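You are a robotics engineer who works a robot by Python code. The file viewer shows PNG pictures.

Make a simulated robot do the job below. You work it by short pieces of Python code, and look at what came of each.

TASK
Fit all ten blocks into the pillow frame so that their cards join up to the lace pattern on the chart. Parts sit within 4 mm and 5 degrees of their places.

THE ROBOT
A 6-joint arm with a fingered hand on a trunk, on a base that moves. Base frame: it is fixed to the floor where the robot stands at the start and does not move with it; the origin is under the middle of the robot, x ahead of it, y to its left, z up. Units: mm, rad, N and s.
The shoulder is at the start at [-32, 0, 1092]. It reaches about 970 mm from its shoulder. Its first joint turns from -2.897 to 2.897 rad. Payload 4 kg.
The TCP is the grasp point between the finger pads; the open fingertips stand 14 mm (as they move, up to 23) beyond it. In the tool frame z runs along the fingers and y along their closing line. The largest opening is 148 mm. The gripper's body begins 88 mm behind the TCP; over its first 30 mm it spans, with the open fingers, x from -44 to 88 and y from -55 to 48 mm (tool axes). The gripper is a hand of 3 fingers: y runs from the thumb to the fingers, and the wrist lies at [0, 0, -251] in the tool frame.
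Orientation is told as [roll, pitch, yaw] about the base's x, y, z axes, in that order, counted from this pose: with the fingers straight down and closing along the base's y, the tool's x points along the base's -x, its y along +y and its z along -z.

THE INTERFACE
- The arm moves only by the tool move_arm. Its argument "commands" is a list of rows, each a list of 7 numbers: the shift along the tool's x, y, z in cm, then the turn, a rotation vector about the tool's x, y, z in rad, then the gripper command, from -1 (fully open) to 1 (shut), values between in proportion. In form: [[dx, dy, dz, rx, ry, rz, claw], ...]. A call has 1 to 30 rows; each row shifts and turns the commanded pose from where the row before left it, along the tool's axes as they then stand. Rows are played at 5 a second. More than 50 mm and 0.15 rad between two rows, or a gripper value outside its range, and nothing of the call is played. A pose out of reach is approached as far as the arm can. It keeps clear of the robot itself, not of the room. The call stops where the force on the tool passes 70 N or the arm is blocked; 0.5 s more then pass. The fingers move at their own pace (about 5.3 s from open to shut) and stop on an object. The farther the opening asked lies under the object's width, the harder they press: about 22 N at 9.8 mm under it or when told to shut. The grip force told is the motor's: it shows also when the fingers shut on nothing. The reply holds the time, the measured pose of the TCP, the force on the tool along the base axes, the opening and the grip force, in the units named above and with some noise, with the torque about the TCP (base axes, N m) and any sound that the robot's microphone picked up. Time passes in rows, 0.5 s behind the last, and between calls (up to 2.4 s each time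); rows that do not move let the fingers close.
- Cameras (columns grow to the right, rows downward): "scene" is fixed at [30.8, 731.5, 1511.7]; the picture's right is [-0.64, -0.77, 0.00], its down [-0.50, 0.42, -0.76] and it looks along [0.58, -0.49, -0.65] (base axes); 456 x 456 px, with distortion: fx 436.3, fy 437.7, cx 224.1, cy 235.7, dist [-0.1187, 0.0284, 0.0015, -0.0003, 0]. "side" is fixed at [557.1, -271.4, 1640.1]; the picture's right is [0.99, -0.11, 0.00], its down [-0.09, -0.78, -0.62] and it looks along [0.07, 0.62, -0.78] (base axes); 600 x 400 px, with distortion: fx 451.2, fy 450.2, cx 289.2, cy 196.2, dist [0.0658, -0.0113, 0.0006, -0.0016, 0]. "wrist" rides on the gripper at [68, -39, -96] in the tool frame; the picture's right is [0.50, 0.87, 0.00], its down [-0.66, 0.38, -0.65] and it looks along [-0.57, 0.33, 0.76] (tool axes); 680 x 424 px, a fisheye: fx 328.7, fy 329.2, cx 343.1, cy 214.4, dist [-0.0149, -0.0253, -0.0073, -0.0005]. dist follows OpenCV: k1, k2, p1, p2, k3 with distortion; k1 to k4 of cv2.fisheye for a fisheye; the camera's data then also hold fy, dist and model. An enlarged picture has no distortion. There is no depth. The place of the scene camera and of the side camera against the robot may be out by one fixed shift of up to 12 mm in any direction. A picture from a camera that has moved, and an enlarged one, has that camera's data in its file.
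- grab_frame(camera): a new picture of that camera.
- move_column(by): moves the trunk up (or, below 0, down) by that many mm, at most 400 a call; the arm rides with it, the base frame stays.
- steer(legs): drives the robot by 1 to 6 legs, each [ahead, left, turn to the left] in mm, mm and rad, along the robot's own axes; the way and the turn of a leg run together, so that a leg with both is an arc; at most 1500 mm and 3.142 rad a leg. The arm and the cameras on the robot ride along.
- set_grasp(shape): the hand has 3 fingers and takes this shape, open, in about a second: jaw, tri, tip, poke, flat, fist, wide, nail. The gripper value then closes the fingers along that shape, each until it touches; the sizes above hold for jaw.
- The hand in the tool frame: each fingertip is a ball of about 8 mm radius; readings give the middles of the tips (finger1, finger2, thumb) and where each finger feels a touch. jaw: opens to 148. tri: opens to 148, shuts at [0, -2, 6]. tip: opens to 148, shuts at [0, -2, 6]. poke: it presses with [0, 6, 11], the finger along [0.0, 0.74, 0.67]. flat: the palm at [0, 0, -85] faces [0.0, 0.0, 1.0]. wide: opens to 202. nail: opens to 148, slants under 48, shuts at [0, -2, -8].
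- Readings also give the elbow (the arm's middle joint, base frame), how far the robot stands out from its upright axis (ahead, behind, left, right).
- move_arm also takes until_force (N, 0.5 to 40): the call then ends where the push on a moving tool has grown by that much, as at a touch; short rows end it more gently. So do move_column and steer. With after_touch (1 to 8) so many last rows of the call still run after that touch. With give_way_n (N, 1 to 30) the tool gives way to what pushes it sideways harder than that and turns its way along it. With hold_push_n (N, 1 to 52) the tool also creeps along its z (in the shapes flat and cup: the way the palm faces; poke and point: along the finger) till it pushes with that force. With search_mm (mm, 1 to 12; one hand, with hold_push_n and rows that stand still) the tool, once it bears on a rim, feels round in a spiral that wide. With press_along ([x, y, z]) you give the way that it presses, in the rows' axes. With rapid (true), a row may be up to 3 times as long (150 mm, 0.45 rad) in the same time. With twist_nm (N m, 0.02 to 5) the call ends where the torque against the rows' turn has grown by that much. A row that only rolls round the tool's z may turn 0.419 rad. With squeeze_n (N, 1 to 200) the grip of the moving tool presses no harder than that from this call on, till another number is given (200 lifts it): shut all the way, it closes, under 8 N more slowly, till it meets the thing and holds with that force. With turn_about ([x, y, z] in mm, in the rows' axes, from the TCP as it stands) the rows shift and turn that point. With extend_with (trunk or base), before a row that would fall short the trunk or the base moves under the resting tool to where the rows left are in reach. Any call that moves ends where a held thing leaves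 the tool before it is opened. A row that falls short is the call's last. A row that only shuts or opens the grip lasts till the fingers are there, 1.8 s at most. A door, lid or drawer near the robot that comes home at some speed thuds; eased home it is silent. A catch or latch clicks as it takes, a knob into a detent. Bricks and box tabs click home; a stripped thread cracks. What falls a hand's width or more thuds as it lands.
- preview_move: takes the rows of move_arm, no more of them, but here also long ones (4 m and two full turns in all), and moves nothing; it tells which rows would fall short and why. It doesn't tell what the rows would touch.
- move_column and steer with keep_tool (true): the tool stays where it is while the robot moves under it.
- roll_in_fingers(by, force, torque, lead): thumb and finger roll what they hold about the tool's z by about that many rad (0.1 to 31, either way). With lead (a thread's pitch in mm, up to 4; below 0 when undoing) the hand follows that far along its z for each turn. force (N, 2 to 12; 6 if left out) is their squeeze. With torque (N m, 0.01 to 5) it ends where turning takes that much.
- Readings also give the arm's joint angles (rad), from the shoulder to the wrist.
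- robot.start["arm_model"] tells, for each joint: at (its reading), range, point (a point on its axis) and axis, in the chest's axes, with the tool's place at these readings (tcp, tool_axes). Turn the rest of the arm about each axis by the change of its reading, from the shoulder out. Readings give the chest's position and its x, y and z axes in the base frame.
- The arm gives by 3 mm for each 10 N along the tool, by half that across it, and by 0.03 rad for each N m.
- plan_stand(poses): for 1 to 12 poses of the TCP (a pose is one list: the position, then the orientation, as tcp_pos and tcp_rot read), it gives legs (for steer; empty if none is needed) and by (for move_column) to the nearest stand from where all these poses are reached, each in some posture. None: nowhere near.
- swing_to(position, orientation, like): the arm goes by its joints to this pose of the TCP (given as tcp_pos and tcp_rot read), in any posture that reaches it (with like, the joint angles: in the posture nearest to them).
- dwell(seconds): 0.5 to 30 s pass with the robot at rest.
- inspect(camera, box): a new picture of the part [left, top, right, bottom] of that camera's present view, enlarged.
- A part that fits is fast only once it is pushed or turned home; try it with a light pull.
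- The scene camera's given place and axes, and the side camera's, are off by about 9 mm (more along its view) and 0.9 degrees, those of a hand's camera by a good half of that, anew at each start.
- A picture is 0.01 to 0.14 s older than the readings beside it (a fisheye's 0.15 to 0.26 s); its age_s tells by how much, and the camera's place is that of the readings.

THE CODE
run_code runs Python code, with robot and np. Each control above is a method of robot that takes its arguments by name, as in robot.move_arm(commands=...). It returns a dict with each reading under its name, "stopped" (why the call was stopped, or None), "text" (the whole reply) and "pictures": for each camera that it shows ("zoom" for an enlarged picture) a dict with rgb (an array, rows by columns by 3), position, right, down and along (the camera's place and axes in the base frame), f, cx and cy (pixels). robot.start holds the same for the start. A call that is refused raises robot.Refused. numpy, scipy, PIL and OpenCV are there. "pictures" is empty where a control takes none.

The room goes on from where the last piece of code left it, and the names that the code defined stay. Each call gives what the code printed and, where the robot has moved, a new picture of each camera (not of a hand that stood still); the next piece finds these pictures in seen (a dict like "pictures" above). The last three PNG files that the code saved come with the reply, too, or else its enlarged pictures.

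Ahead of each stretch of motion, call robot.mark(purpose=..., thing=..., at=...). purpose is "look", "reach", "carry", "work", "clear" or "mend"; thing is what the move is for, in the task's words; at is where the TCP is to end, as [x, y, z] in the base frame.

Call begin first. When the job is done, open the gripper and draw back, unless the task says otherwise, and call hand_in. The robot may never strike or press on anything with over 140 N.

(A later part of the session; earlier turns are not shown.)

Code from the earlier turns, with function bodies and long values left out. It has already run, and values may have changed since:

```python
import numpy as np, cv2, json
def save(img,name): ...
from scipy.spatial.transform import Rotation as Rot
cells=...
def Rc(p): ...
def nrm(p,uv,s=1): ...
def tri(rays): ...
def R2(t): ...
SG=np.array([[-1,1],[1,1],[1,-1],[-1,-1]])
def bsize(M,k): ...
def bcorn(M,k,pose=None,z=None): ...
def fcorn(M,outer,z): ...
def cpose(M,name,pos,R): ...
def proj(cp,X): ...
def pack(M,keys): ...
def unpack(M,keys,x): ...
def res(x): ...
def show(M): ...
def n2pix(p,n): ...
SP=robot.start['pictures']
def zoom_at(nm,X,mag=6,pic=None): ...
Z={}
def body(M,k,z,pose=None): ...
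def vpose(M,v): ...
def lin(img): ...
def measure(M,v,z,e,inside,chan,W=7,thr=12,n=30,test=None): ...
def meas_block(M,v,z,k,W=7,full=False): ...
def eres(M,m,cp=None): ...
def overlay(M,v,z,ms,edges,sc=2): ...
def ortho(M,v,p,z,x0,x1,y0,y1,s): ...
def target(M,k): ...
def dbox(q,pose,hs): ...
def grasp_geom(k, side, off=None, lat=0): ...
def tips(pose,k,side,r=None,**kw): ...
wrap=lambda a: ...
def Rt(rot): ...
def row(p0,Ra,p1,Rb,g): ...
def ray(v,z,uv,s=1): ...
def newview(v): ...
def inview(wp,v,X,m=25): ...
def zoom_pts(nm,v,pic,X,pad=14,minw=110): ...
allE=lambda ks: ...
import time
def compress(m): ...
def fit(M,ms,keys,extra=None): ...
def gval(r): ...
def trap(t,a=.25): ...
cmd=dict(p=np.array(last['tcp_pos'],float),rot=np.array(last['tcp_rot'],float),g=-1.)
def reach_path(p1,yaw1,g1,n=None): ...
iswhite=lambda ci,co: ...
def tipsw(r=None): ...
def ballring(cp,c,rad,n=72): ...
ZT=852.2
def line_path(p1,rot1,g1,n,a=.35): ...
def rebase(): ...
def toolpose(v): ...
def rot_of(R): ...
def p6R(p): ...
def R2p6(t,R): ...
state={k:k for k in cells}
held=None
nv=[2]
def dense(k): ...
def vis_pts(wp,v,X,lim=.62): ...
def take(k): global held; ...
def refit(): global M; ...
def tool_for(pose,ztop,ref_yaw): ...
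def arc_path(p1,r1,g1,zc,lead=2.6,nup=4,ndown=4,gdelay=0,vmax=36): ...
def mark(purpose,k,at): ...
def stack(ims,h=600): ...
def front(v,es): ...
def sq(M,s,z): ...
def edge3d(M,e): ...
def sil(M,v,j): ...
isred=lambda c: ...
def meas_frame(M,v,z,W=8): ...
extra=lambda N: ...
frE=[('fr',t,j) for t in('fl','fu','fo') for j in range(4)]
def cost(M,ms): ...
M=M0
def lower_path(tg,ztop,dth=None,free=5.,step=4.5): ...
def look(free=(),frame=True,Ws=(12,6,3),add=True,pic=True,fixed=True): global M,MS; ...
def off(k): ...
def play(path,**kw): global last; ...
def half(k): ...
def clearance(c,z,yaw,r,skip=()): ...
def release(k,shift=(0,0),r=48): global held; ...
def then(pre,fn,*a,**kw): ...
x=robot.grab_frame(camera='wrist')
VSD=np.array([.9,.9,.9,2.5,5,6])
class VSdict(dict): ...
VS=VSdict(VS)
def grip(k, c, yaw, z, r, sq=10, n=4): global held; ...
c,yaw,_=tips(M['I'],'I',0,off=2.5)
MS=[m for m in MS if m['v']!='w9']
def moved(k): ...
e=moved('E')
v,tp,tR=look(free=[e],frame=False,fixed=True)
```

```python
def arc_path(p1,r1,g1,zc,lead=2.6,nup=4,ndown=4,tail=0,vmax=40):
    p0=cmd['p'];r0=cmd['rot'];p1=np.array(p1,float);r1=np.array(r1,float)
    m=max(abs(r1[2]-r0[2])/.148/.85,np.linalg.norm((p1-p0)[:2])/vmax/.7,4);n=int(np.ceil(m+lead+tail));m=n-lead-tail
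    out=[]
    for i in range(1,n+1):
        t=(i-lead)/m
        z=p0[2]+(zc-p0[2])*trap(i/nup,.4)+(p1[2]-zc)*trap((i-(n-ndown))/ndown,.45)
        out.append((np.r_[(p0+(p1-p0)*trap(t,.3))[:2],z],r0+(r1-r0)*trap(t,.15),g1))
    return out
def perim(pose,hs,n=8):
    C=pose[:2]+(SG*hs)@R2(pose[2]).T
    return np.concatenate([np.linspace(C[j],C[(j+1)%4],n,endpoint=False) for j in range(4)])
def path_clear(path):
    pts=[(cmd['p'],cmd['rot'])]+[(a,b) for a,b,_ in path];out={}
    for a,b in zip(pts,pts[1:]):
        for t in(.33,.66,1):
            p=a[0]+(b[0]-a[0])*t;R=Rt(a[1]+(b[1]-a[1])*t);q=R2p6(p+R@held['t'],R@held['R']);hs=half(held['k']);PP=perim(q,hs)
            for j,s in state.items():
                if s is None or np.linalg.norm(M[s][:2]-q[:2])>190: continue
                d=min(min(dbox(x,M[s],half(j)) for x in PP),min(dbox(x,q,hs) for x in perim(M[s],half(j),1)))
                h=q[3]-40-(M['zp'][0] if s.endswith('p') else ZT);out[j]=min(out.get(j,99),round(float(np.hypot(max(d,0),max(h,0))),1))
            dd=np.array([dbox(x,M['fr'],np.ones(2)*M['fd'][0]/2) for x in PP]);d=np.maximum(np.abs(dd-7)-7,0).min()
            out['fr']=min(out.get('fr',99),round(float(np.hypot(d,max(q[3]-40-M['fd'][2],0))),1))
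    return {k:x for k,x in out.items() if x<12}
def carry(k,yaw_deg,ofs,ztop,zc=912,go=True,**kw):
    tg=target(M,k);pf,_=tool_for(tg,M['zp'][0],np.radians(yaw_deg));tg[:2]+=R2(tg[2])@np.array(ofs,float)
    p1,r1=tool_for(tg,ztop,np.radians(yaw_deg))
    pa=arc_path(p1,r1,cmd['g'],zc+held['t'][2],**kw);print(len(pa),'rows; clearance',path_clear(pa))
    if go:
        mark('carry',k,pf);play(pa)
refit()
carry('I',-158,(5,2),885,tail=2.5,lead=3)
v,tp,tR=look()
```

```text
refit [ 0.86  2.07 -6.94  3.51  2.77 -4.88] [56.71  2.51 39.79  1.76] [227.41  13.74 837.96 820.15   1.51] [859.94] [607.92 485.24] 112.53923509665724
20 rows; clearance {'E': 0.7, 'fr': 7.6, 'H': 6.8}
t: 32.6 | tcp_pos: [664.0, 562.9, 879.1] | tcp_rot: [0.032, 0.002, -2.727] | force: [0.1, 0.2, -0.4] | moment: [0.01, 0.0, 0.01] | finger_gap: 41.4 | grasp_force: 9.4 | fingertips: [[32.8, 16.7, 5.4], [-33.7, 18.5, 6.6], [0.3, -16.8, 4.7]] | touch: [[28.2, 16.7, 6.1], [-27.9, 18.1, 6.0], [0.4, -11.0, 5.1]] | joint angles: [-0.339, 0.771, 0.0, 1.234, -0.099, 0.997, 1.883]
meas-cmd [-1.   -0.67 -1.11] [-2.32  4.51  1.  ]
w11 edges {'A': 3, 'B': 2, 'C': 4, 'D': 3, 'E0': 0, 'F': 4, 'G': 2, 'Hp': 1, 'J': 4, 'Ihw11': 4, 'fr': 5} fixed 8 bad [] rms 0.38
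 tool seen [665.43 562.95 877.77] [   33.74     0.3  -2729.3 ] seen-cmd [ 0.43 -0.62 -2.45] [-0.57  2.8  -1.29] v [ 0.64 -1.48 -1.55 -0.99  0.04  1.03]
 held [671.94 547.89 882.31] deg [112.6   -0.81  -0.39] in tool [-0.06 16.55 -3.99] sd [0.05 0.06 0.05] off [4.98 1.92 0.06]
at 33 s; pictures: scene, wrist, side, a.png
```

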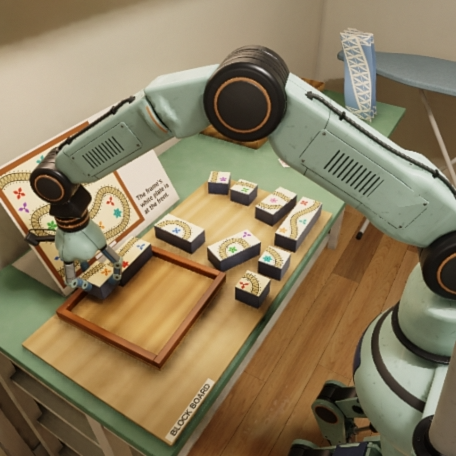

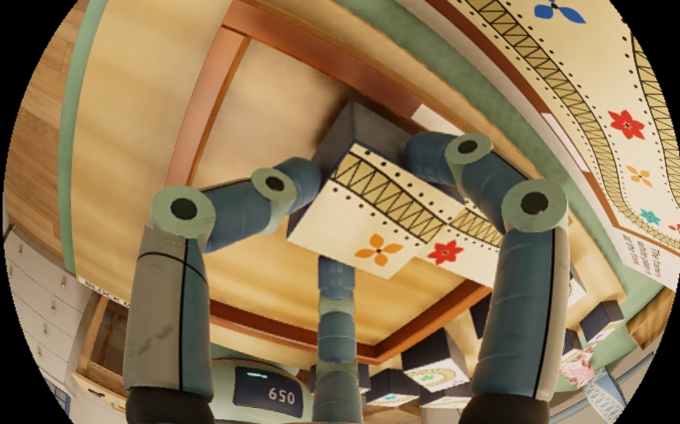

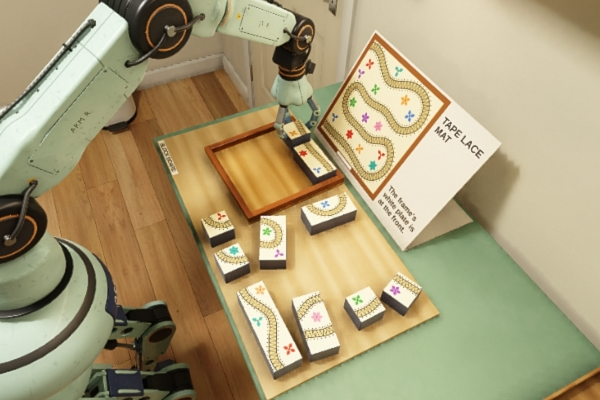

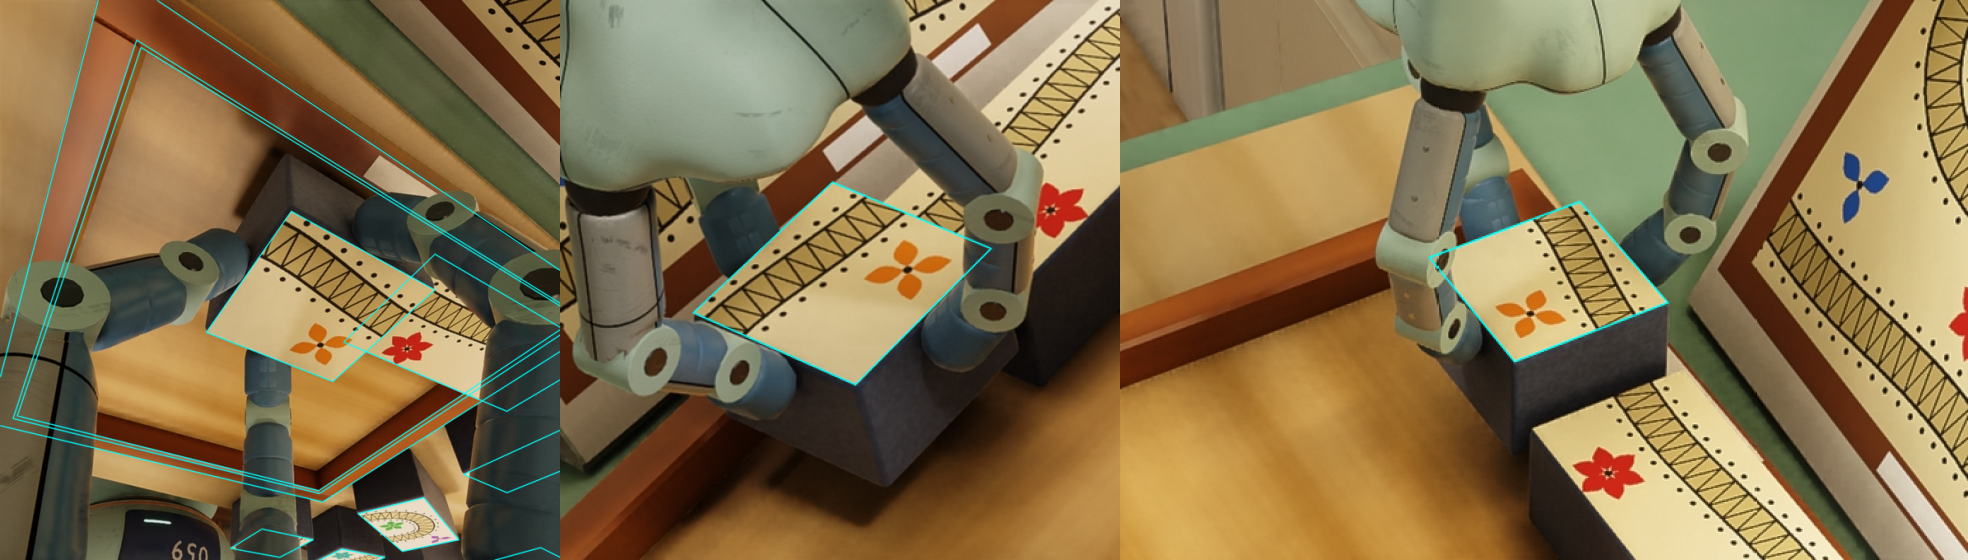

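```python
def place_path(way):
    # way: list of (offset right, offset up, height of the card); corrected by what the cameras saw last
    k=held['k'];out=[];rs=rot_of(tR)
    for ox,oy,z in way:
        tg=target(M,k);tg[:2]+=R2(tg[2])@np.array([ox,oy],float);p,r=tool_for(tg,z,rs[2])
        out.append((cmd['p']+p-tp,cmd['rot']+r-rs,cmd['g']))
    return out
play(place_path([(4,1.7,879),(3,1.5,874.5),(1.8,1,869.5),(.7,.4,865),(-.1,-.2,862),(-.3,-.4,860.2)]),until_force=5)
v,tp,tR=look()
```

```text
t: 34.3 | tcp_pos: [670.6, 559.3, 857.9] | tcp_rot: [0.025, -0.003, -2.728] | force: [0.3, -0.5, 2.0] | moment: [0.0, -0.01, -0.01] | finger_gap: 41.7 | grasp_force: 10.1 | fingertips: [[33.4, 16.7, 5.5], [-34.3, 17.1, 5.0], [0.9, -18.7, 4.9]] | touch: [[28.2, 16.8, 5.8], [-28.2, 16.9, 4.9], [-0.8, -11.7, 5.7]] | joint angles: [-0.325, 0.808, 0.0, 1.229, -0.089, 0.965, 1.864]
meas-cmd [ 1.45 -0.35 -0.46] [6.29 0.11 1.04]
w12 edges {'A': 3, 'B': 2, 'C': 4, 'D': 3, 'E0': 0, 'G': 0, 'Hp': 1, 'J': 4, 'Ihw12': 4, 'fr': 4} fixed 8 bad [('w12', ('Hp', 'card', 0))] rms 0.31
 tool seen [669.96 559.14 855.98] [   25.38    -4.34 -2728.54] seen-cmd [ 0.81 -0.52 -2.39] [ 6.66 -1.22  0.5 ] v [ 1.1  -1.22 -0.6   0.51 -1.01  1.18]
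 held [675.86 544.77 860.74] deg [112.43  -1.37  -0.52] in tool [-0.38 15.64 -4.37] sd [0.05 0.05 0.05] off [ 0.59 -0.5  -0.1 ]
at 34 s; pictures: scene, wrist, side, a.png
```

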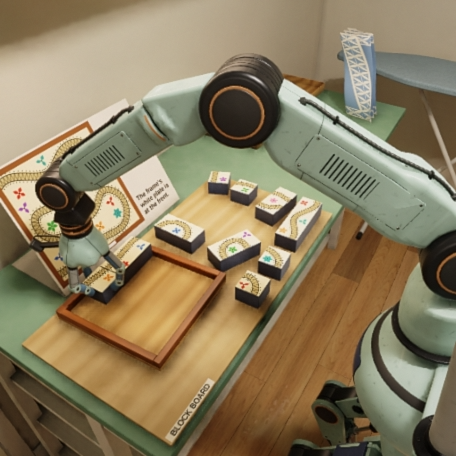

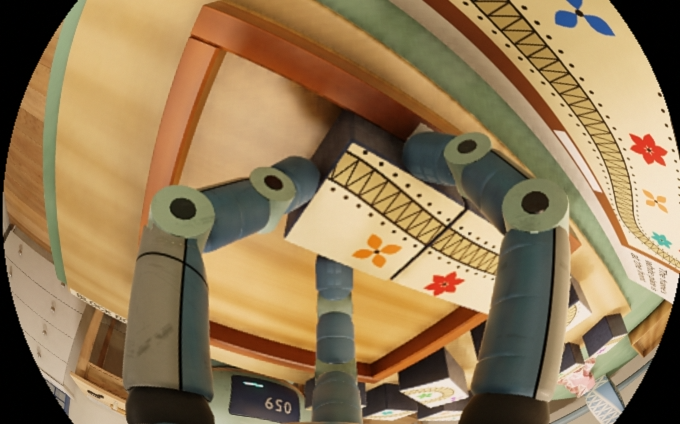

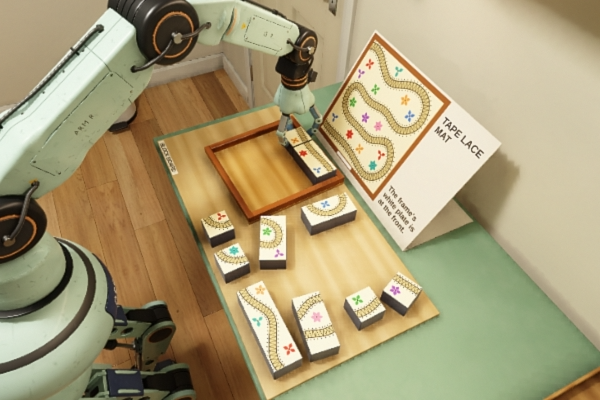

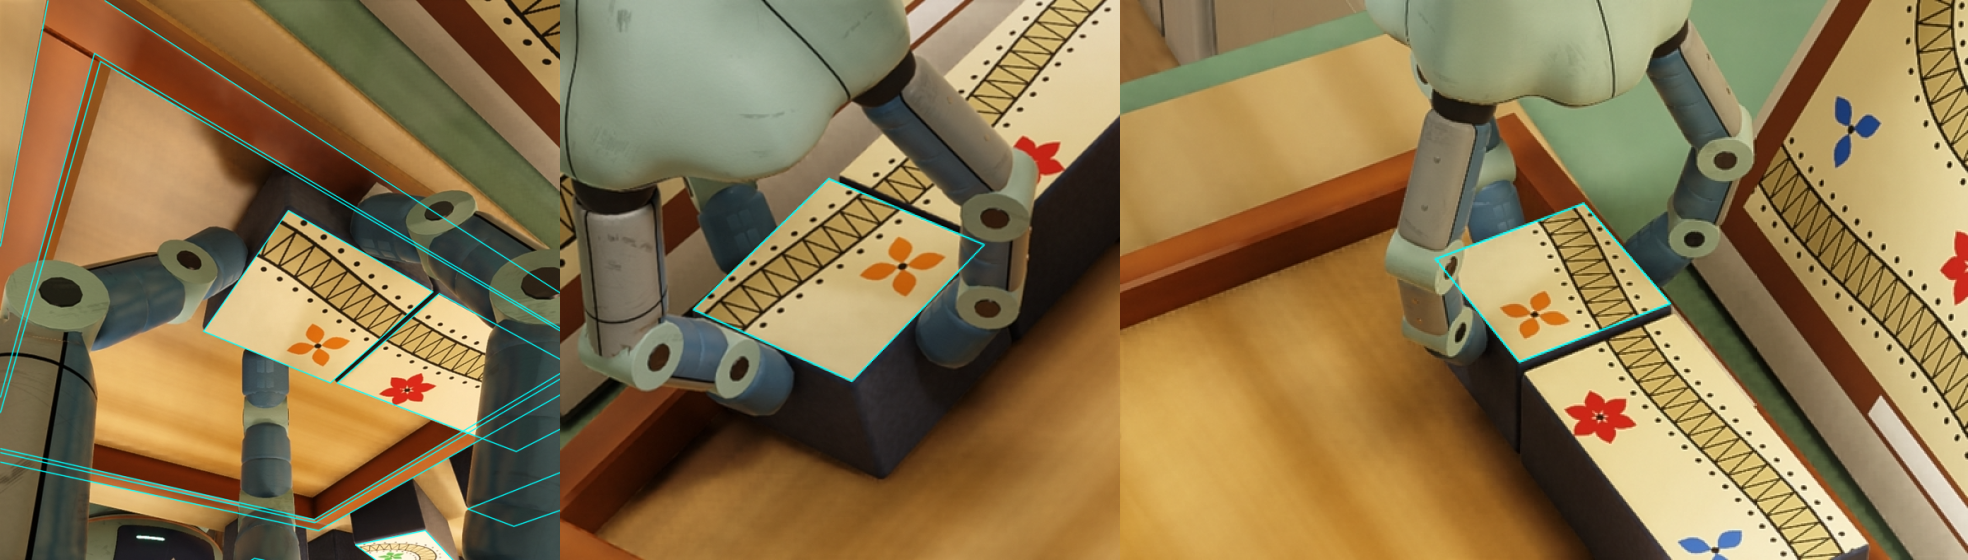

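```python
def leave(k,shift=(0,0),r=48,up=35):
    mark('clear',k,cmd['p']+[0,0,up])
    pre=release(k,shift,r);play(then(pre,line_path,pre[-1][0]+[0,0,up],cmd['rot'],gval(r),3))
c,yaw,_=tips(M['J'],'J',0,off=4);yaw=wrap(yaw)-np.radians(240);print(np.degrees(yaw),clearance(c,ZT-3,yaw,48,'J'))
leave('I')
mark('reach','J',[*c,ZT-3])
play(arc_path([*c,ZT+32],[0,0,yaw],gval(48),905,lead=0,nup=4,ndown=6))
v,tp,tR=look(free=[moved('H'),'Ip'])
```

```text
-218.01236626951575 {'A': -0.7}
t: 36.3 | tcp_pos: [668.7, 560.0, 891.8] | tcp_rot: [0.025, -0.003, -2.728] | force: [-0.3, -0.4, -0.1] | moment: [-0.03, 0.0, -0.01] | finger_gap: 80.6 | grasp_force: 0.1 | fingertips: [[42.0, 23.7, 4.3], [-41.6, 24.5, 6.0], [0.1, -48.1, 5.8]] | joint angles: [-0.33, 0.756, 0.0, 1.222, -0.086, 1.023, 1.862]
meas-cmd [-0.45  0.35 -1.56] [6.29 0.11 1.04]
t: 39.5 | tcp_pos: [501.4, 207.3, 882.4] | tcp_rot: [-0.001, 0.001, 2.478] | force: [0.2, 0.0, 0.2] | moment: [0.06, -0.01, 0.01] | finger_gap: 80.6 | grasp_force: 0.0 | fingertips: [[42.0, 23.7, 4.3], [-41.6, 24.5, 6.0], [0.1, -48.1, 5.8]] | joint angles: [0.264, 0.187, 0.0, 2.379, 0.101, 0.426, 2.217]
meas-cmd [ 0.69 -0.84 -1.8 ] [-1.    1.   -0.15]
w13 edges {'A': 3, 'C': 4, 'G': 3, 'J': 4, 'fr': 0} fixed 16 bad [] rms 0.37
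 tool seen [501.26 207.85 881.51] [   1.37    1.48 2475.95] seen-cmd [ 0.54 -0.29 -2.69] [ 1.37  1.48 -2.2 ] v [-0.07 -0.73  0.61  1.63 -2.18  3.5 ]
  Hpp [708.73 465.19] 112.52531940388853 off [-0.45 -0.36 -0.01]
  Ip [676.03 544.34] 112.07200618805389 off [ 0.13 -0.5  -0.47]
at 39 s; pictures: scene, wrist, side, a.png
```

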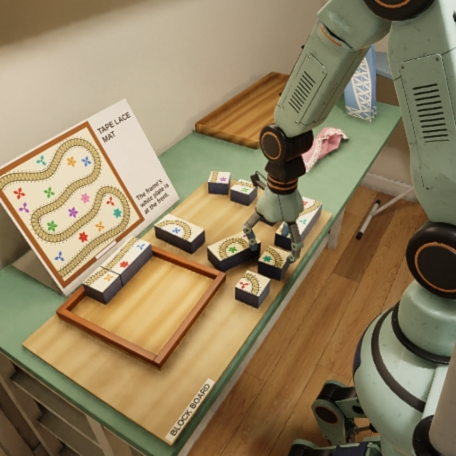

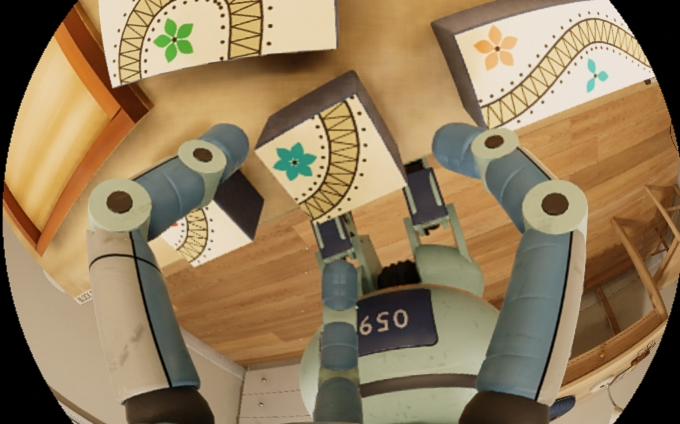

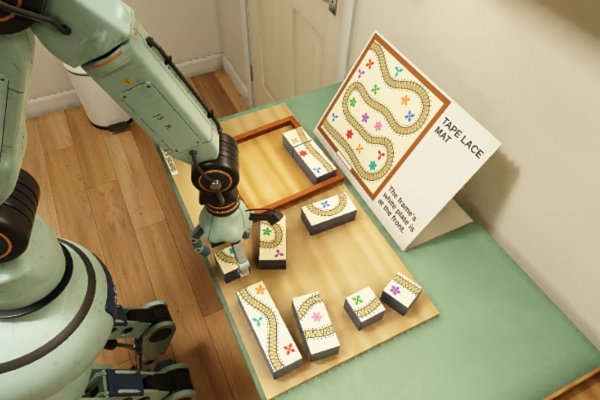

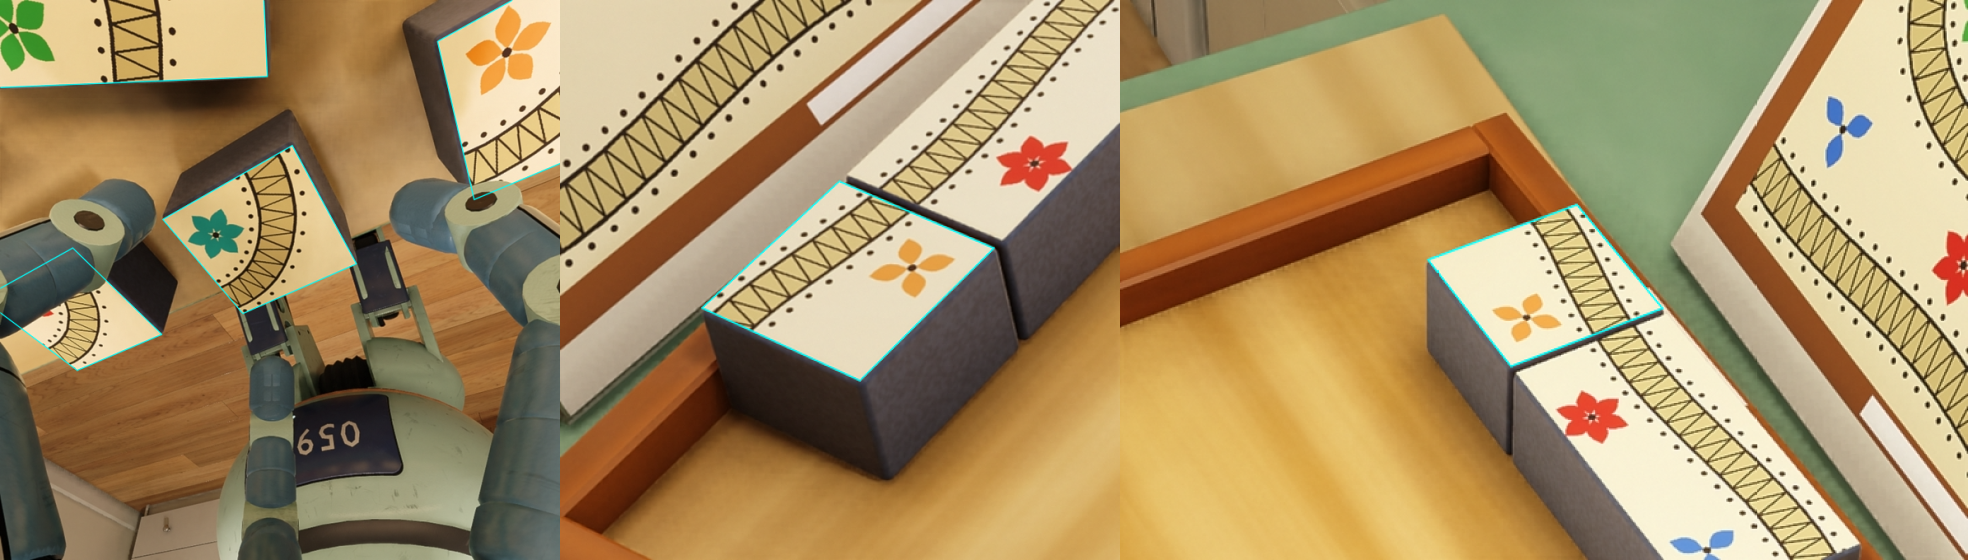

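```python
refit();tp,tR=toolpose(v)
def grip(k,c,yaw,z,r,rc,sq=10,n=4):
    global held
    dp=np.r_[c,z]-tp;dy=wrap(yaw-rot_of(tR)[2])
    p=line_path(cmd['p']+dp,cmd['rot']+[0,0,dy],gval(r),n)
    play(p+[(p[-1][0],p[-1][1],gval(rc))]*2,squeeze_n=sq)
    P=M[state[k]];R=Rt([0,0,yaw])
    held=dict(k=k,t=R.T@(np.r_[P[:2],ZT]-np.r_[c,z]),R=R.T@Rot.from_euler('z',P[2]).as_matrix());state[k]=None
c,yaw,_=tips(M['J'],'J',0,off=1.5);yaw=wrap(yaw)-np.radians(240);print(clearance(c,ZT-3,yaw,46,'J'))
grip('J',c,yaw,ZT-3,46,31)
v,tp,tR=look(frame=False)
```

```text
refit [ 0.83  1.64 -6.88  3.63  4.1  -6.49] [56.63  2.5  39.75  1.75] [227.16  13.72 837.76 819.97   1.4 ] [860.08] [607.36 484.82] 112.68081191563456
{'A': 3.3}
t: 41.8 | tcp_pos: [502.4, 208.5, 850.0] | tcp_rot: [-0.001, 0.001, 2.478] | force: [0.2, 0.2, 0.6] | mean force: [-0.11, -0.23, -0.3] | moment: [-0.02, -0.06, -0.01] | finger_gap: 59.2 | grasp_force: 10.0 | fingertips: [[27.4, 16.0, 5.2], [-32.4, 19.5, 5.4], [-0.1, -38.0, 6.1]] | touch: [[22.9, 14.7, 4.4], [-30.2, 15.7, 6.4], [-3.3, -33.0, 5.3]] | joint angles: [0.253, 0.278, 0.0, 2.389, 0.124, 0.323, 2.201]
meas-cmd [ 2.82 -2.06 -1.7 ] [-1.   1.  -4.5]
w14 edges {'A': 3, 'C': 4, 'G': 2, 'Jhw14': 4, 'fr': 0} fixed 7 bad [] rms 0.21
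 tool seen [499.36 209.18 848.86] [   1.17   -1.14 2479.22] seen-cmd [-0.21 -1.37 -2.84] [ 1.17 -1.14 -3.29] v [ 0.07 -0.11 -0.54 -1.08  0.11  1.33]
 held [499.73 210.02 852.49] deg [-66.44  -0.07  -0.24] in tool [-0.23 -0.88 -3.63] sd [0.04 0.03 0.05] off [-296.99  290.21 -179.12]
at 42 s; pictures: scene, wrist, side, a.png
```

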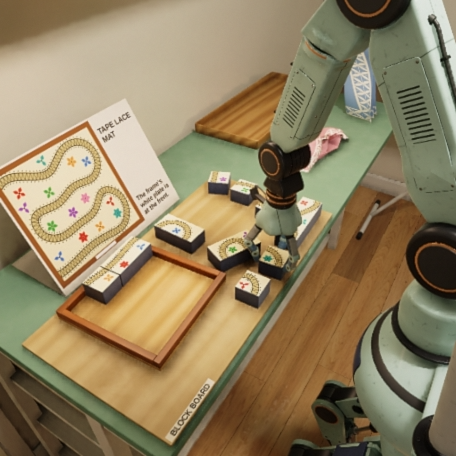

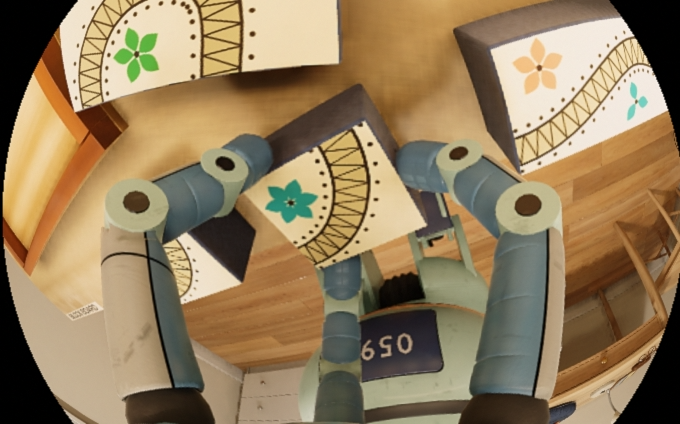

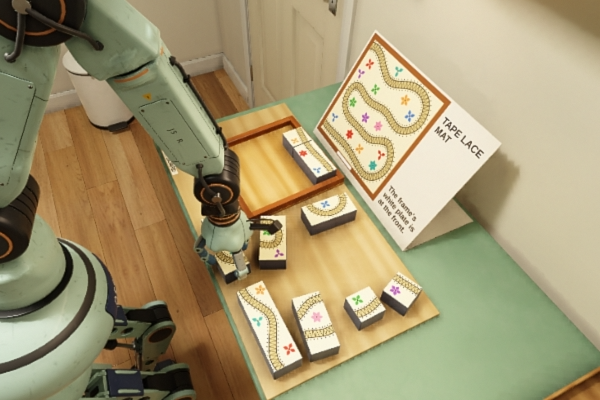

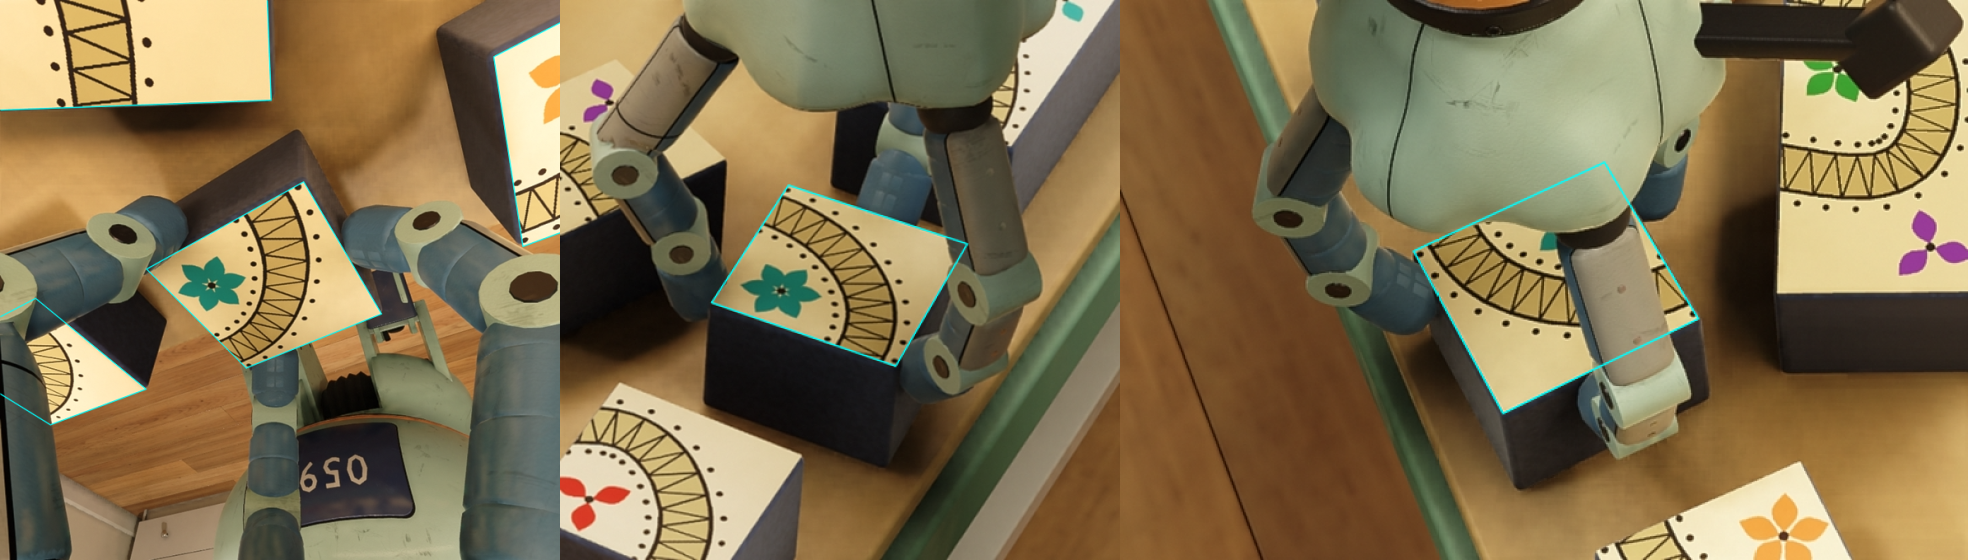

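```python
carry('J',-38,(4.5,2),888,zc=914,tail=2,lead=2.6)
v,tp,tR=look()
```

```text
30 rows; clearance {'fr': 10.2, 'I': 5.3}
t: 48.1 | tcp_pos: [648.7, 600.2, 882.8] | tcp_rot: [0.005, -0.007, -0.68] | force: [0.0, -0.3, -0.9] | moment: [0.0, -0.05, -0.03] | finger_gap: 58.2 | grasp_force: 10.1 | fingertips: [[27.4, 16.0, 5.2], [-32.8, 18.5, 5.9], [-0.1, -38.0, 6.1]] | touch: [[23.2, 13.4, 4.9], [-30.5, 14.8, 5.7], [-2.6, -34.4, 5.5]] | joint angles: [-0.391, 0.792, 0.0, 1.185, -0.079, 1.012, -0.127]
meas-cmd [-1.09  0.05 -1.57] [ 2.25 -1.77 -2.28]
w15 edges {'B': 4, 'Hpp': 2, 'Ip': 2, 'Jhw15': 3, 'fr': 1} fixed 4 bad [] rms 0.45
 tool seen [649.11 600.31 884.09] [   7.5    -9.78 -677.71] seen-cmd [-0.68  0.16 -0.28] [ 4.75 -4.55  0.02] v [-0.49  1.35 -1.89 -2.45  2.1  -2.32]
 held [650.4  598.81 884.43] deg [111.91   0.89  -2.67] in tool [-1.95 -0.36 -0.32] sd [0.12 0.08 0.12] off [ 3.63  1.28 -0.77]
at 48 s; pictures: scene, wrist, side, a.png
```

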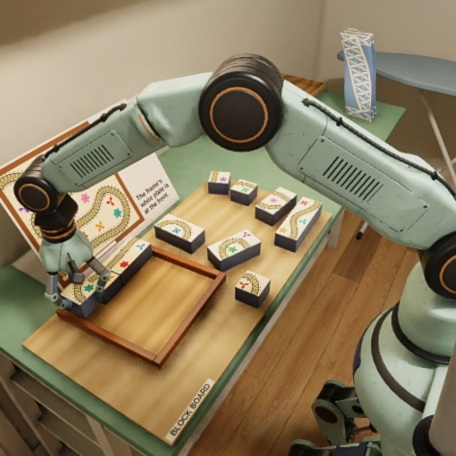

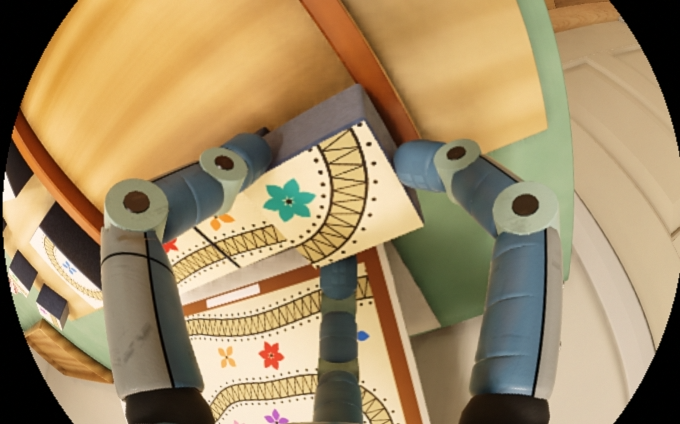

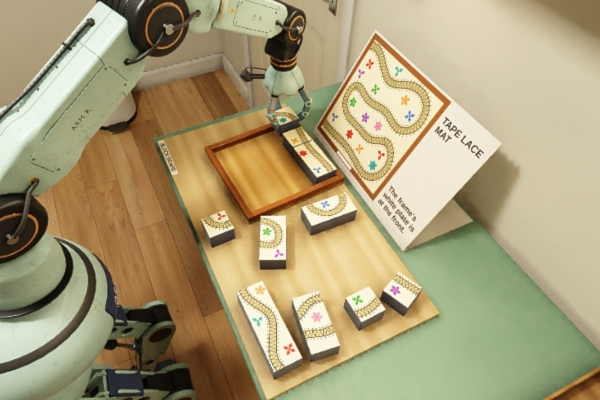

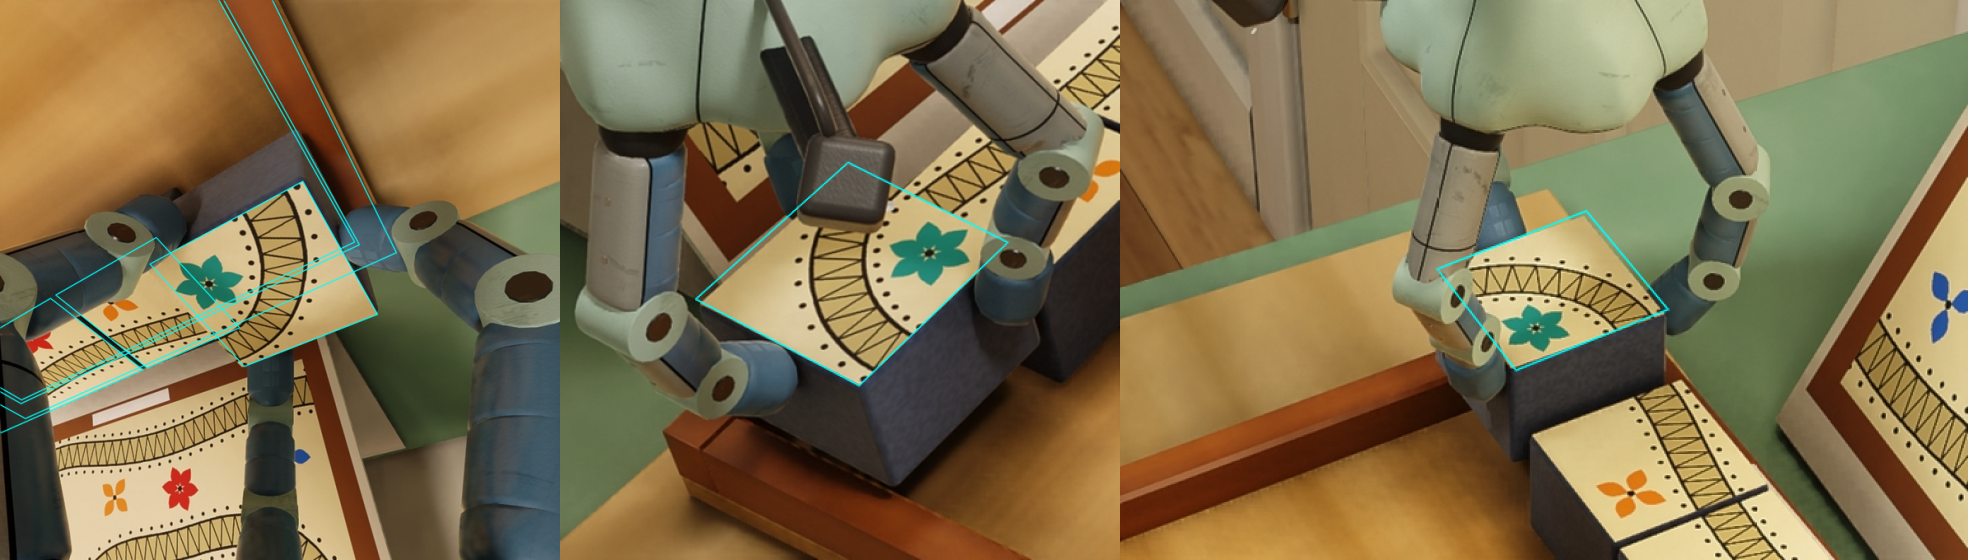

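```python
MS=[m for m in MS if m['v']!='w15']
def card_frame(M,k):
    p=M[k]
    if len(p)==6: return p[[0,1,3]],p6R(p)
    c,s=np.cos(p[2]),np.sin(p[2])
    return np.array([p[0],p[1],M['zp'][0] if k.endswith('p') else M['zt'][0]]),np.array([[c,-s,0],[s,c,0],[0,0,1]])
_e4=edge3d
def edge3d(M,e):
    if e[1]!='pt': return _e4(M,e)
    t,R=card_frame(M,e[0]);x,y,ax=e[2];c=t+R@[x,y,0];return c-3*R[:,ax],c+3*R[:,ax]
PS=5.
def rect_card(M,v,z,k,pad=0):
    hs=np.round(np.array(cells[k[0]][2:])*28.35-1.5)+pad;xs=np.arange(-hs[0],hs[0]+.01,1/PS);ys=np.arange(hs[1],-hs[1]-.01,-1/PS)
    X,Y=np.meshgrid(xs,ys);t,R=card_frame(M,k)
    uv=n2pix(z,proj(vpose(M,v),t+np.c_[X.ravel(),Y.ravel()]@R[:,:2].T)).reshape(*X.shape,2).astype(np.float32)
    return cv2.remap(z['rgb'],uv[...,0],uv[...,1],cv2.INTER_LINEAR),hs
def prep(im):
    g=np.log(im.astype(np.float32).mean(2)+15);return cv2.GaussianBlur(g,(0,0),1.5)-cv2.GaussianBlur(cv2.medianBlur(cv2.dilate(g,np.ones((15,15))),5),(0,0),8)
TM={};TP={};tims=[]
for k in cells:
    ims=[rect_card(M,nm,Z[k,nm],k) for nm in('scene','side','wrist')];hs=ims[0][1]
    T=np.median([prep(i[0]) for i in ims],0).astype(np.float32);TM[k]=(T,hs);tims.append(ims[2][0])
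    mask=np.zeros(T.shape,np.uint8);mask[33:-33,33:-33]=1
    TP[k]=cv2.goodFeaturesToTrack(T,14,.08,55,mask=mask,blockSize=45).reshape(-1,2).astype(int)
def meas_tex(M,v,z,k,rad=4,thr=.8):
    cp=vpose(M,v);t,R=card_frame(M,k);d=cp[0]-t;L=np.linalg.norm(d);dep=((t-cp[0])@cp[1])[2]
    if z['f']/dep*(d[2]/L)<1.0: return []
    im,_=rect_card(M,v,z,k,rad);I=prep(im);T,hs=TM[k[0]];o=[];P=int(rad*PS);h=30
    for u,w in TP[k[0]]:
        r=cv2.matchTemplate(I[w-h:w+h+1+2*P,u-h:u+h+1+2*P],T[w-h:w+h+1,u-h:u+h+1],cv2.TM_CCOEFF_NORMED)
        j,i=np.unravel_index(np.argmax(r),r.shape)
        if r[j,i]<thr or min(i,j)<1 or max(i,j)>2*P-1: continue
        di=.5*(r[j,i-1]-r[j,i+1])/(r[j,i-1]-2*r[j,i]+r[j,i+1]);dj=.5*(r[j-1,i]-r[j+1,i])/(r[j-1,i]-2*r[j,i]+r[j+1,i])
        x,y=u/PS-hs[0],hs[1]-w/PS;n=proj(cp,t+R@[x+(i+di-P)/PS,y-(j+dj-P)/PS,0])
        for ax in(0,1): o.append(dict(v=v,e=(k,'pt',(float(x),float(y),ax)),n=np.repeat(n,6,0),n2=np.repeat(n,2,0),f=min(z['f'],4*dep),px=n2pix(z,n)))
    return o
def look(free=(),frame=True,add=True,pic=True,fixed=True):
    global M,MS
    nv[0]+=1;v='w%d'%nv[0];wp=newview(v);VS['v_'+v]=0
    ks=[s for s in state.values() if s];free=list(free);h0={k:M[k].copy() for k in free}
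    if held:
        hk=held['k']+'h'+v;tp,tR=toolpose(v);M[hk]=R2p6(tp+tR@held['t'],tR@held['R']);ks.append(hk);free.append(hk);h0[hk]=M[hk].copy()
    ex=lambda N:np.concatenate([[0]]+[(N[k]-h)/np.array([4,4,.05,3,.03,.03])[:len(h)] for k,h in h0.items()])
    ZZ={};FZ={}
    for k in ks:
        X=vis_pts(wp,v,dense(k))
        if len(X)>=8 and len(front(v,allE([k])))==4: ZZ[v,k]=zoom_pts('wrist',v,wp,X,pad=14)
    if frame:
        for j in range(4):
            X=vis_pts(wp,v,np.linspace(*edge3d(M,('fr','fi',j)),20),.62)
            if len(X)>=5: FZ[j]=zoom_pts('wrist',v,wp,X,pad=25)
    if fixed: ZZ.update({(nm,k):zoom_pts(nm,nm,SP[nm],dense(k),pad=10,minw=70) for nm in('scene','side') for k in free})
    for it in range(3):
        new=[]
        for (vv,k),z in ZZ.items():
            new+=meas_tex(M,vv,z,k,rad=(6,3,2)[it])
            if it: new+=meas_block(M,vv,z,k,3)
        if it==2:
            for j,z in FZ.items(): new+=[m for m in meas_frame(M,v,z,4) if m['e'][2]==j and len(m['n'])>9]
        M,sd=fit(M,new,['v_'+v]+free,ex)
    bad=[m for m in new if np.abs(eres(M,m)).mean()>1.3];new=[m for m in new if np.abs(eres(M,m)).mean()<=1.3]
    M,sd=fit(M,new,['v_'+v]+free,ex);tp,tR=toolpose(v)
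    from collections import Counter
    print(v,dict(Counter((m['v'][:2] if m['v']!=v else '')+m['e'][0] for m in new)),'bad',dict(Counter((m['v'][:2] if m['v']!=v else '')+m['e'][0] for m in bad)),'rms %.2f'%cost(M,new))
    print(' tool seen',tp,rot_of(tR)*1000,'seen-cmd',tp-cmd['p'],wrap(rot_of(tR)-cmd['rot'])*1000)
    if held:
        p=M[hk];held.update(t=tR.T@(p[[0,1,3]]-tp),R=tR.T@p6R(p),key=hk);b=R2(-M['fr'][2])@(-40*p6R(p)[:2,2])
        print(' held',p[[0,1,3]],'deg',np.degrees(p[[2,4,5]]),'in tool',held['t'],'sd',sd[hk][[0,1,3]] if sd else None,'off',off(hk),'bottom off',off(hk)[:2]+b)
    for k in free:
        if len(M[k])==3: print(' ',k,M[k][:2],round(np.degrees(M[k][2]),2),'off',off(k))
    if add: MS+=[m for m in new if len(M[m['e'][0]])==3 and m['e'][1]!='pt']
    if pic:
        z=robot.inspect(camera='wrist',box=[170,30,520,380])['pictures']['zoom']
        ims=[overlay(M,v,z,[],front(v,allE([k for vv,k in ZZ if vv==v])+frE),1)]
        ims+=[overlay(M,nm,z,[],allE([k]),1) for (nm,k),z in ZZ.items() if nm!=v and k==free[-1]]
        save(stack(ims,560),'a.png')
    return v,tp,tR
p=M['Jhw14'];t14,R14=toolpose('w14');held.update(t=R14.T@(p[[0,1,3]]-t14),R=R14.T@p6R(p))
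t0=time.time();v,tp,tR=look();print(time.time()-t0,{k:len(x) for k,x in TP.items()})
```

```text
w16 {'Hpp': 9, 'Ip': 9, 'Jhw16': 23, 'scJhw16': 20, 'siJhw16': 21} bad {'Hpp': 1, 'Ip': 3, 'Jhw16': 1} rms 0.57
 tool seen [649.83 600.02 881.43] [  -4.81  -24.96 -677.3 ] seen-cmd [ 0.04 -0.14 -2.94] [ -7.56 -19.73   0.42]
 held [649.46 598.43 884.42] deg [111.67  -0.64  -0.73] in tool [-0.78 -1.48 -2.96] sd [0.06 0.04 0.06] off [ 3.65  2.29 -1.01] bottom off [3.03 1.99]
13.757172346115112 {'A': 14, 'B': 14, 'C': 14, 'D': 6, 'E': 13, 'F': 6, 'G': 8, 'H': 14, 'I': 7, 'J': 10}
at 48 s; pictures: a.png
```

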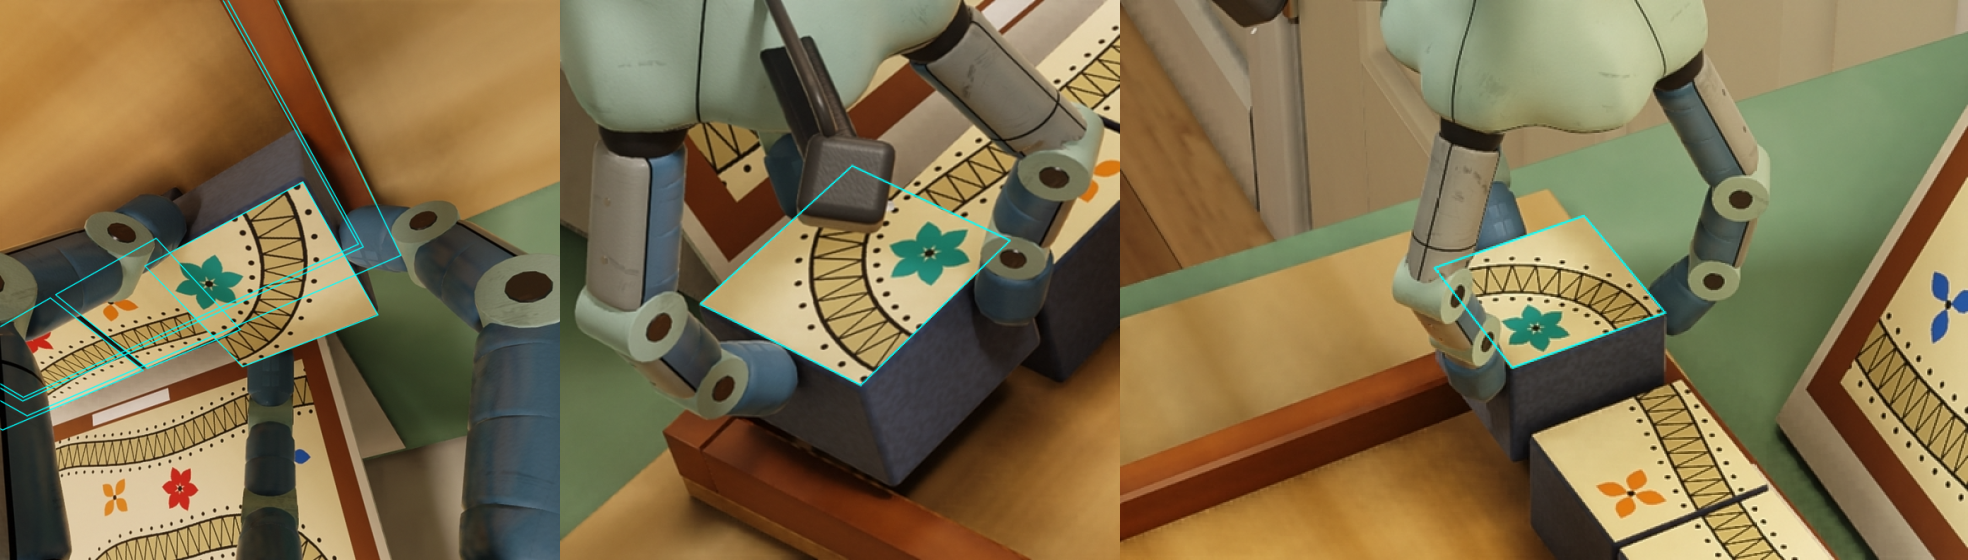

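```python
MS=[m for m in MS if m['v']!='w16']
from collections import defaultdict
def report():
    D=defaultdict(list)
    for m in MS: D[m['v'],m['e'][0]].append(round(float(eres(M,m).mean()),1))
    for k,x in D.items():
        if np.abs(x).max()>.7: print(k,x)
report()
mm=[]
for nm in('scene','side'):
    for j in range(4):
        z=zoom_pts(nm,nm,SP[nm],np.array(edge3d(M,('fr','fi',j))),pad=8,minw=70);mm+=[m for m in meas_frame(M,nm,z,4) if m['e'][2]==j]
print([(m['v'],m['e'][1:],len(m['n']),round(float(eres(M,m).mean()),1)) for m in mm])
N,_=fit(M,mm,['fr']);print('now',N['fr'][:2],np.degrees(N['fr'][2]))
N,_=fit(M,[m for m in MS if m['e'][0]=='fr' and m['v'] in('scene','side')],['fr']);print('start',N['fr'][:2],np.degrees(N['fr'][2]))
for nm in('scene','side'):
    mm=[]
    for k in 'ABCDFG': mm+=meas_block(M,nm,zoom_pts(nm,nm,SP[nm],dense(k),pad=8,minw=70),k,4)
    N,_=fit(M,mm,[nm]);N0,_=fit(M,[m for m in MS if m['v']==nm and m['e'][0] in 'ABCDFG' and m['e'][1]=='card'],[nm]);print(nm,M[nm],N0[nm],N[nm],cost(M,mm),cost(N0,mm),cost(N,mm))
save(np.zeros((8,8,3)),'a.png')
```

```text
('side', 'C') [-0.2, 0.0, -0.1, -0.2, -0.1, -1.1, 0.3]
('wrist', 'D') [-0.2, -0.1, -0.1, -0.0, 1.3, 0.2, -0.6]
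('wrist', 'E') [0.3, 0.0, -0.8, -0.2, 0.2, 0.5]
('side', 'J') [-0.1, -0.1, 1.0, -0.1, -0.2]
('w4', 'B') [0.7, -1.1]
('w12', 'D') [-0.6, -0.9, -0.1]
('side', 'Hpp') [-0.2, -0.1, -1.1, -0.1]
[('scene', ('fl', 1), 15, -0.0), ('scene', ('fo', 3), 36, -0.4), ('scene', ('ff', 3), 43, -0.3), ('side', ('fl', 0), 60, 0.0), ('side', ('fo', 1), 48, 0.0), ('side', ('ff', 1), 43, -0.0), ('side', ('fo', 2), 23, -0.1), ('side', ('fl', 3), 21, -0.0)]
now [607.4  484.78] 112.69433848332018
start [607.41 484.79] 112.71541210245928
scene [  1.78   4.62  -5.42  -2.15 -16.02  -3.65] [  2.14   4.75  -5.18  -2.   -16.33  -3.47] [  1.56   4.54  -5.33  -2.19 -15.79  -3.8 ] 0.17800023222073275 0.18240351301558194 0.1510606331485321
side [ 0.43  3.4  -8.89  9.91  5.38 -4.76] [ 0.79  3.56 -8.98 10.08  4.99 -4.66] [ 0.76  3.37 -9.05  9.92  5.   -4.54] 0.19662153788839276 0.17133566024936198 0.1518695799145213
at 48 s; pictures: a.png
```

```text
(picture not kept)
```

```python
def fixed_only(k,rad=3,cams=('scene','side')):
    N=dict(M);zz={nm:zoom_pts(nm,nm,SP[nm],dense(k),pad=10,minw=70) for nm in cams}
    for r_ in(rad,2):
        mm=[]
        for nm,z in zz.items(): mm+=meas_tex(N,nm,z,k,r_)+(meas_block(N,nm,z,k,3) if r_==2 else [])
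        if len(mm)<4: print(k,'not seen');return M[k]
        N,_=fit(N,mm,[k])
    t=target(M,k[0]);print(k,len(mm),'rms %.2f'%cost(N,mm),'off',np.r_[R2(-t[2])@(N[k][:2]-t[:2]),np.degrees(wrap(N[k][2]-t[2]))],N[k][3:4],np.degrees(N[k][4:]))
    return N[k]
for k in('Hpp','Ip','Jhw16'): fixed_only(k)
wp=robot.grab_frame(camera='wrist')['pictures']['wrist']
M['v_w16']=np.zeros(6);print(toolpose('w16')[0],rot_of(toolpose('w16')[1])*1000)
zz={k:zoom_pts('wrist','w16',wp,vis_pts(wp,'w16',dense(k)),pad=14) for k in('B','Hpp','Ip','Jhw16')}
for k,z in zz.items():
    mm=meas_tex(M,'w16',z,k,5)+meas_block(M,'w16',z,k,14)
    print(k,z['f'],[(m['e'][1][0],round(float(eres(M,m).mean()*1000/m['f']),1)) for m in mm])
save(stack([overlay(M,'w16',z,[],front('w16',allE(zz)),1) for z in zz.values()],500),'a.png')
```

```text
Hpp 64 rms 0.20 off [-0.48 -0.15  0.  ] [] []
Ip 25 rms 0.12 off [ 0.11 -0.28 -0.4 ] [] []
Jhw16 41 rms 0.14 off [ 3.69  2.34 -1.28] [884.3] [-0.25 -0.44]
[649.12 600.54 881.57] [   6.2    -7.69 -680.83]
B 652.9 [('c', 9.4), ('c', 14.8), ('c', -5.8), ('c', -15.2)]
Hpp 856.0 [('p', -10.4), ('p', 12.3), ('p', -10.0), ('p', 12.5), ('p', -10.3), ('p', 12.4), ('p', -10.0), ('p', 13.0), ('c', -12.4), ('c', 10.2)]
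Ip 1180.8 [('p', -9.6), ('p', 11.3), ('p', -9.7), ('p', 11.0), ('p', -15.2), ('p', -20.0), ('p', -9.5), ('p', 12.2), ('p', -9.6), ('p', 11.9), ('c', 9.5)]
Jhw16 978.8 [('p', -1.8), ('p', 3.2), ('p', -2.1), ('p', 3.4), ('p', -2.6), ('p', 3.1), ('p', -1.3), ('p', 4.2), ('p', -2.0), ('p', 4.7), ('p', -1.1), ('p', 5.2), ('p', -2.6), ('p', 3.4), ('p', -2.4), ('p', 4.3), ('p', -1.6), ('p', 5.9), ('p', -3.3), ('p', 3.9), ('c', -3.4), ('c', -5.1), ('c', 1.4), ('c', 3.7)]
at 48 s; pictures: a.png
```

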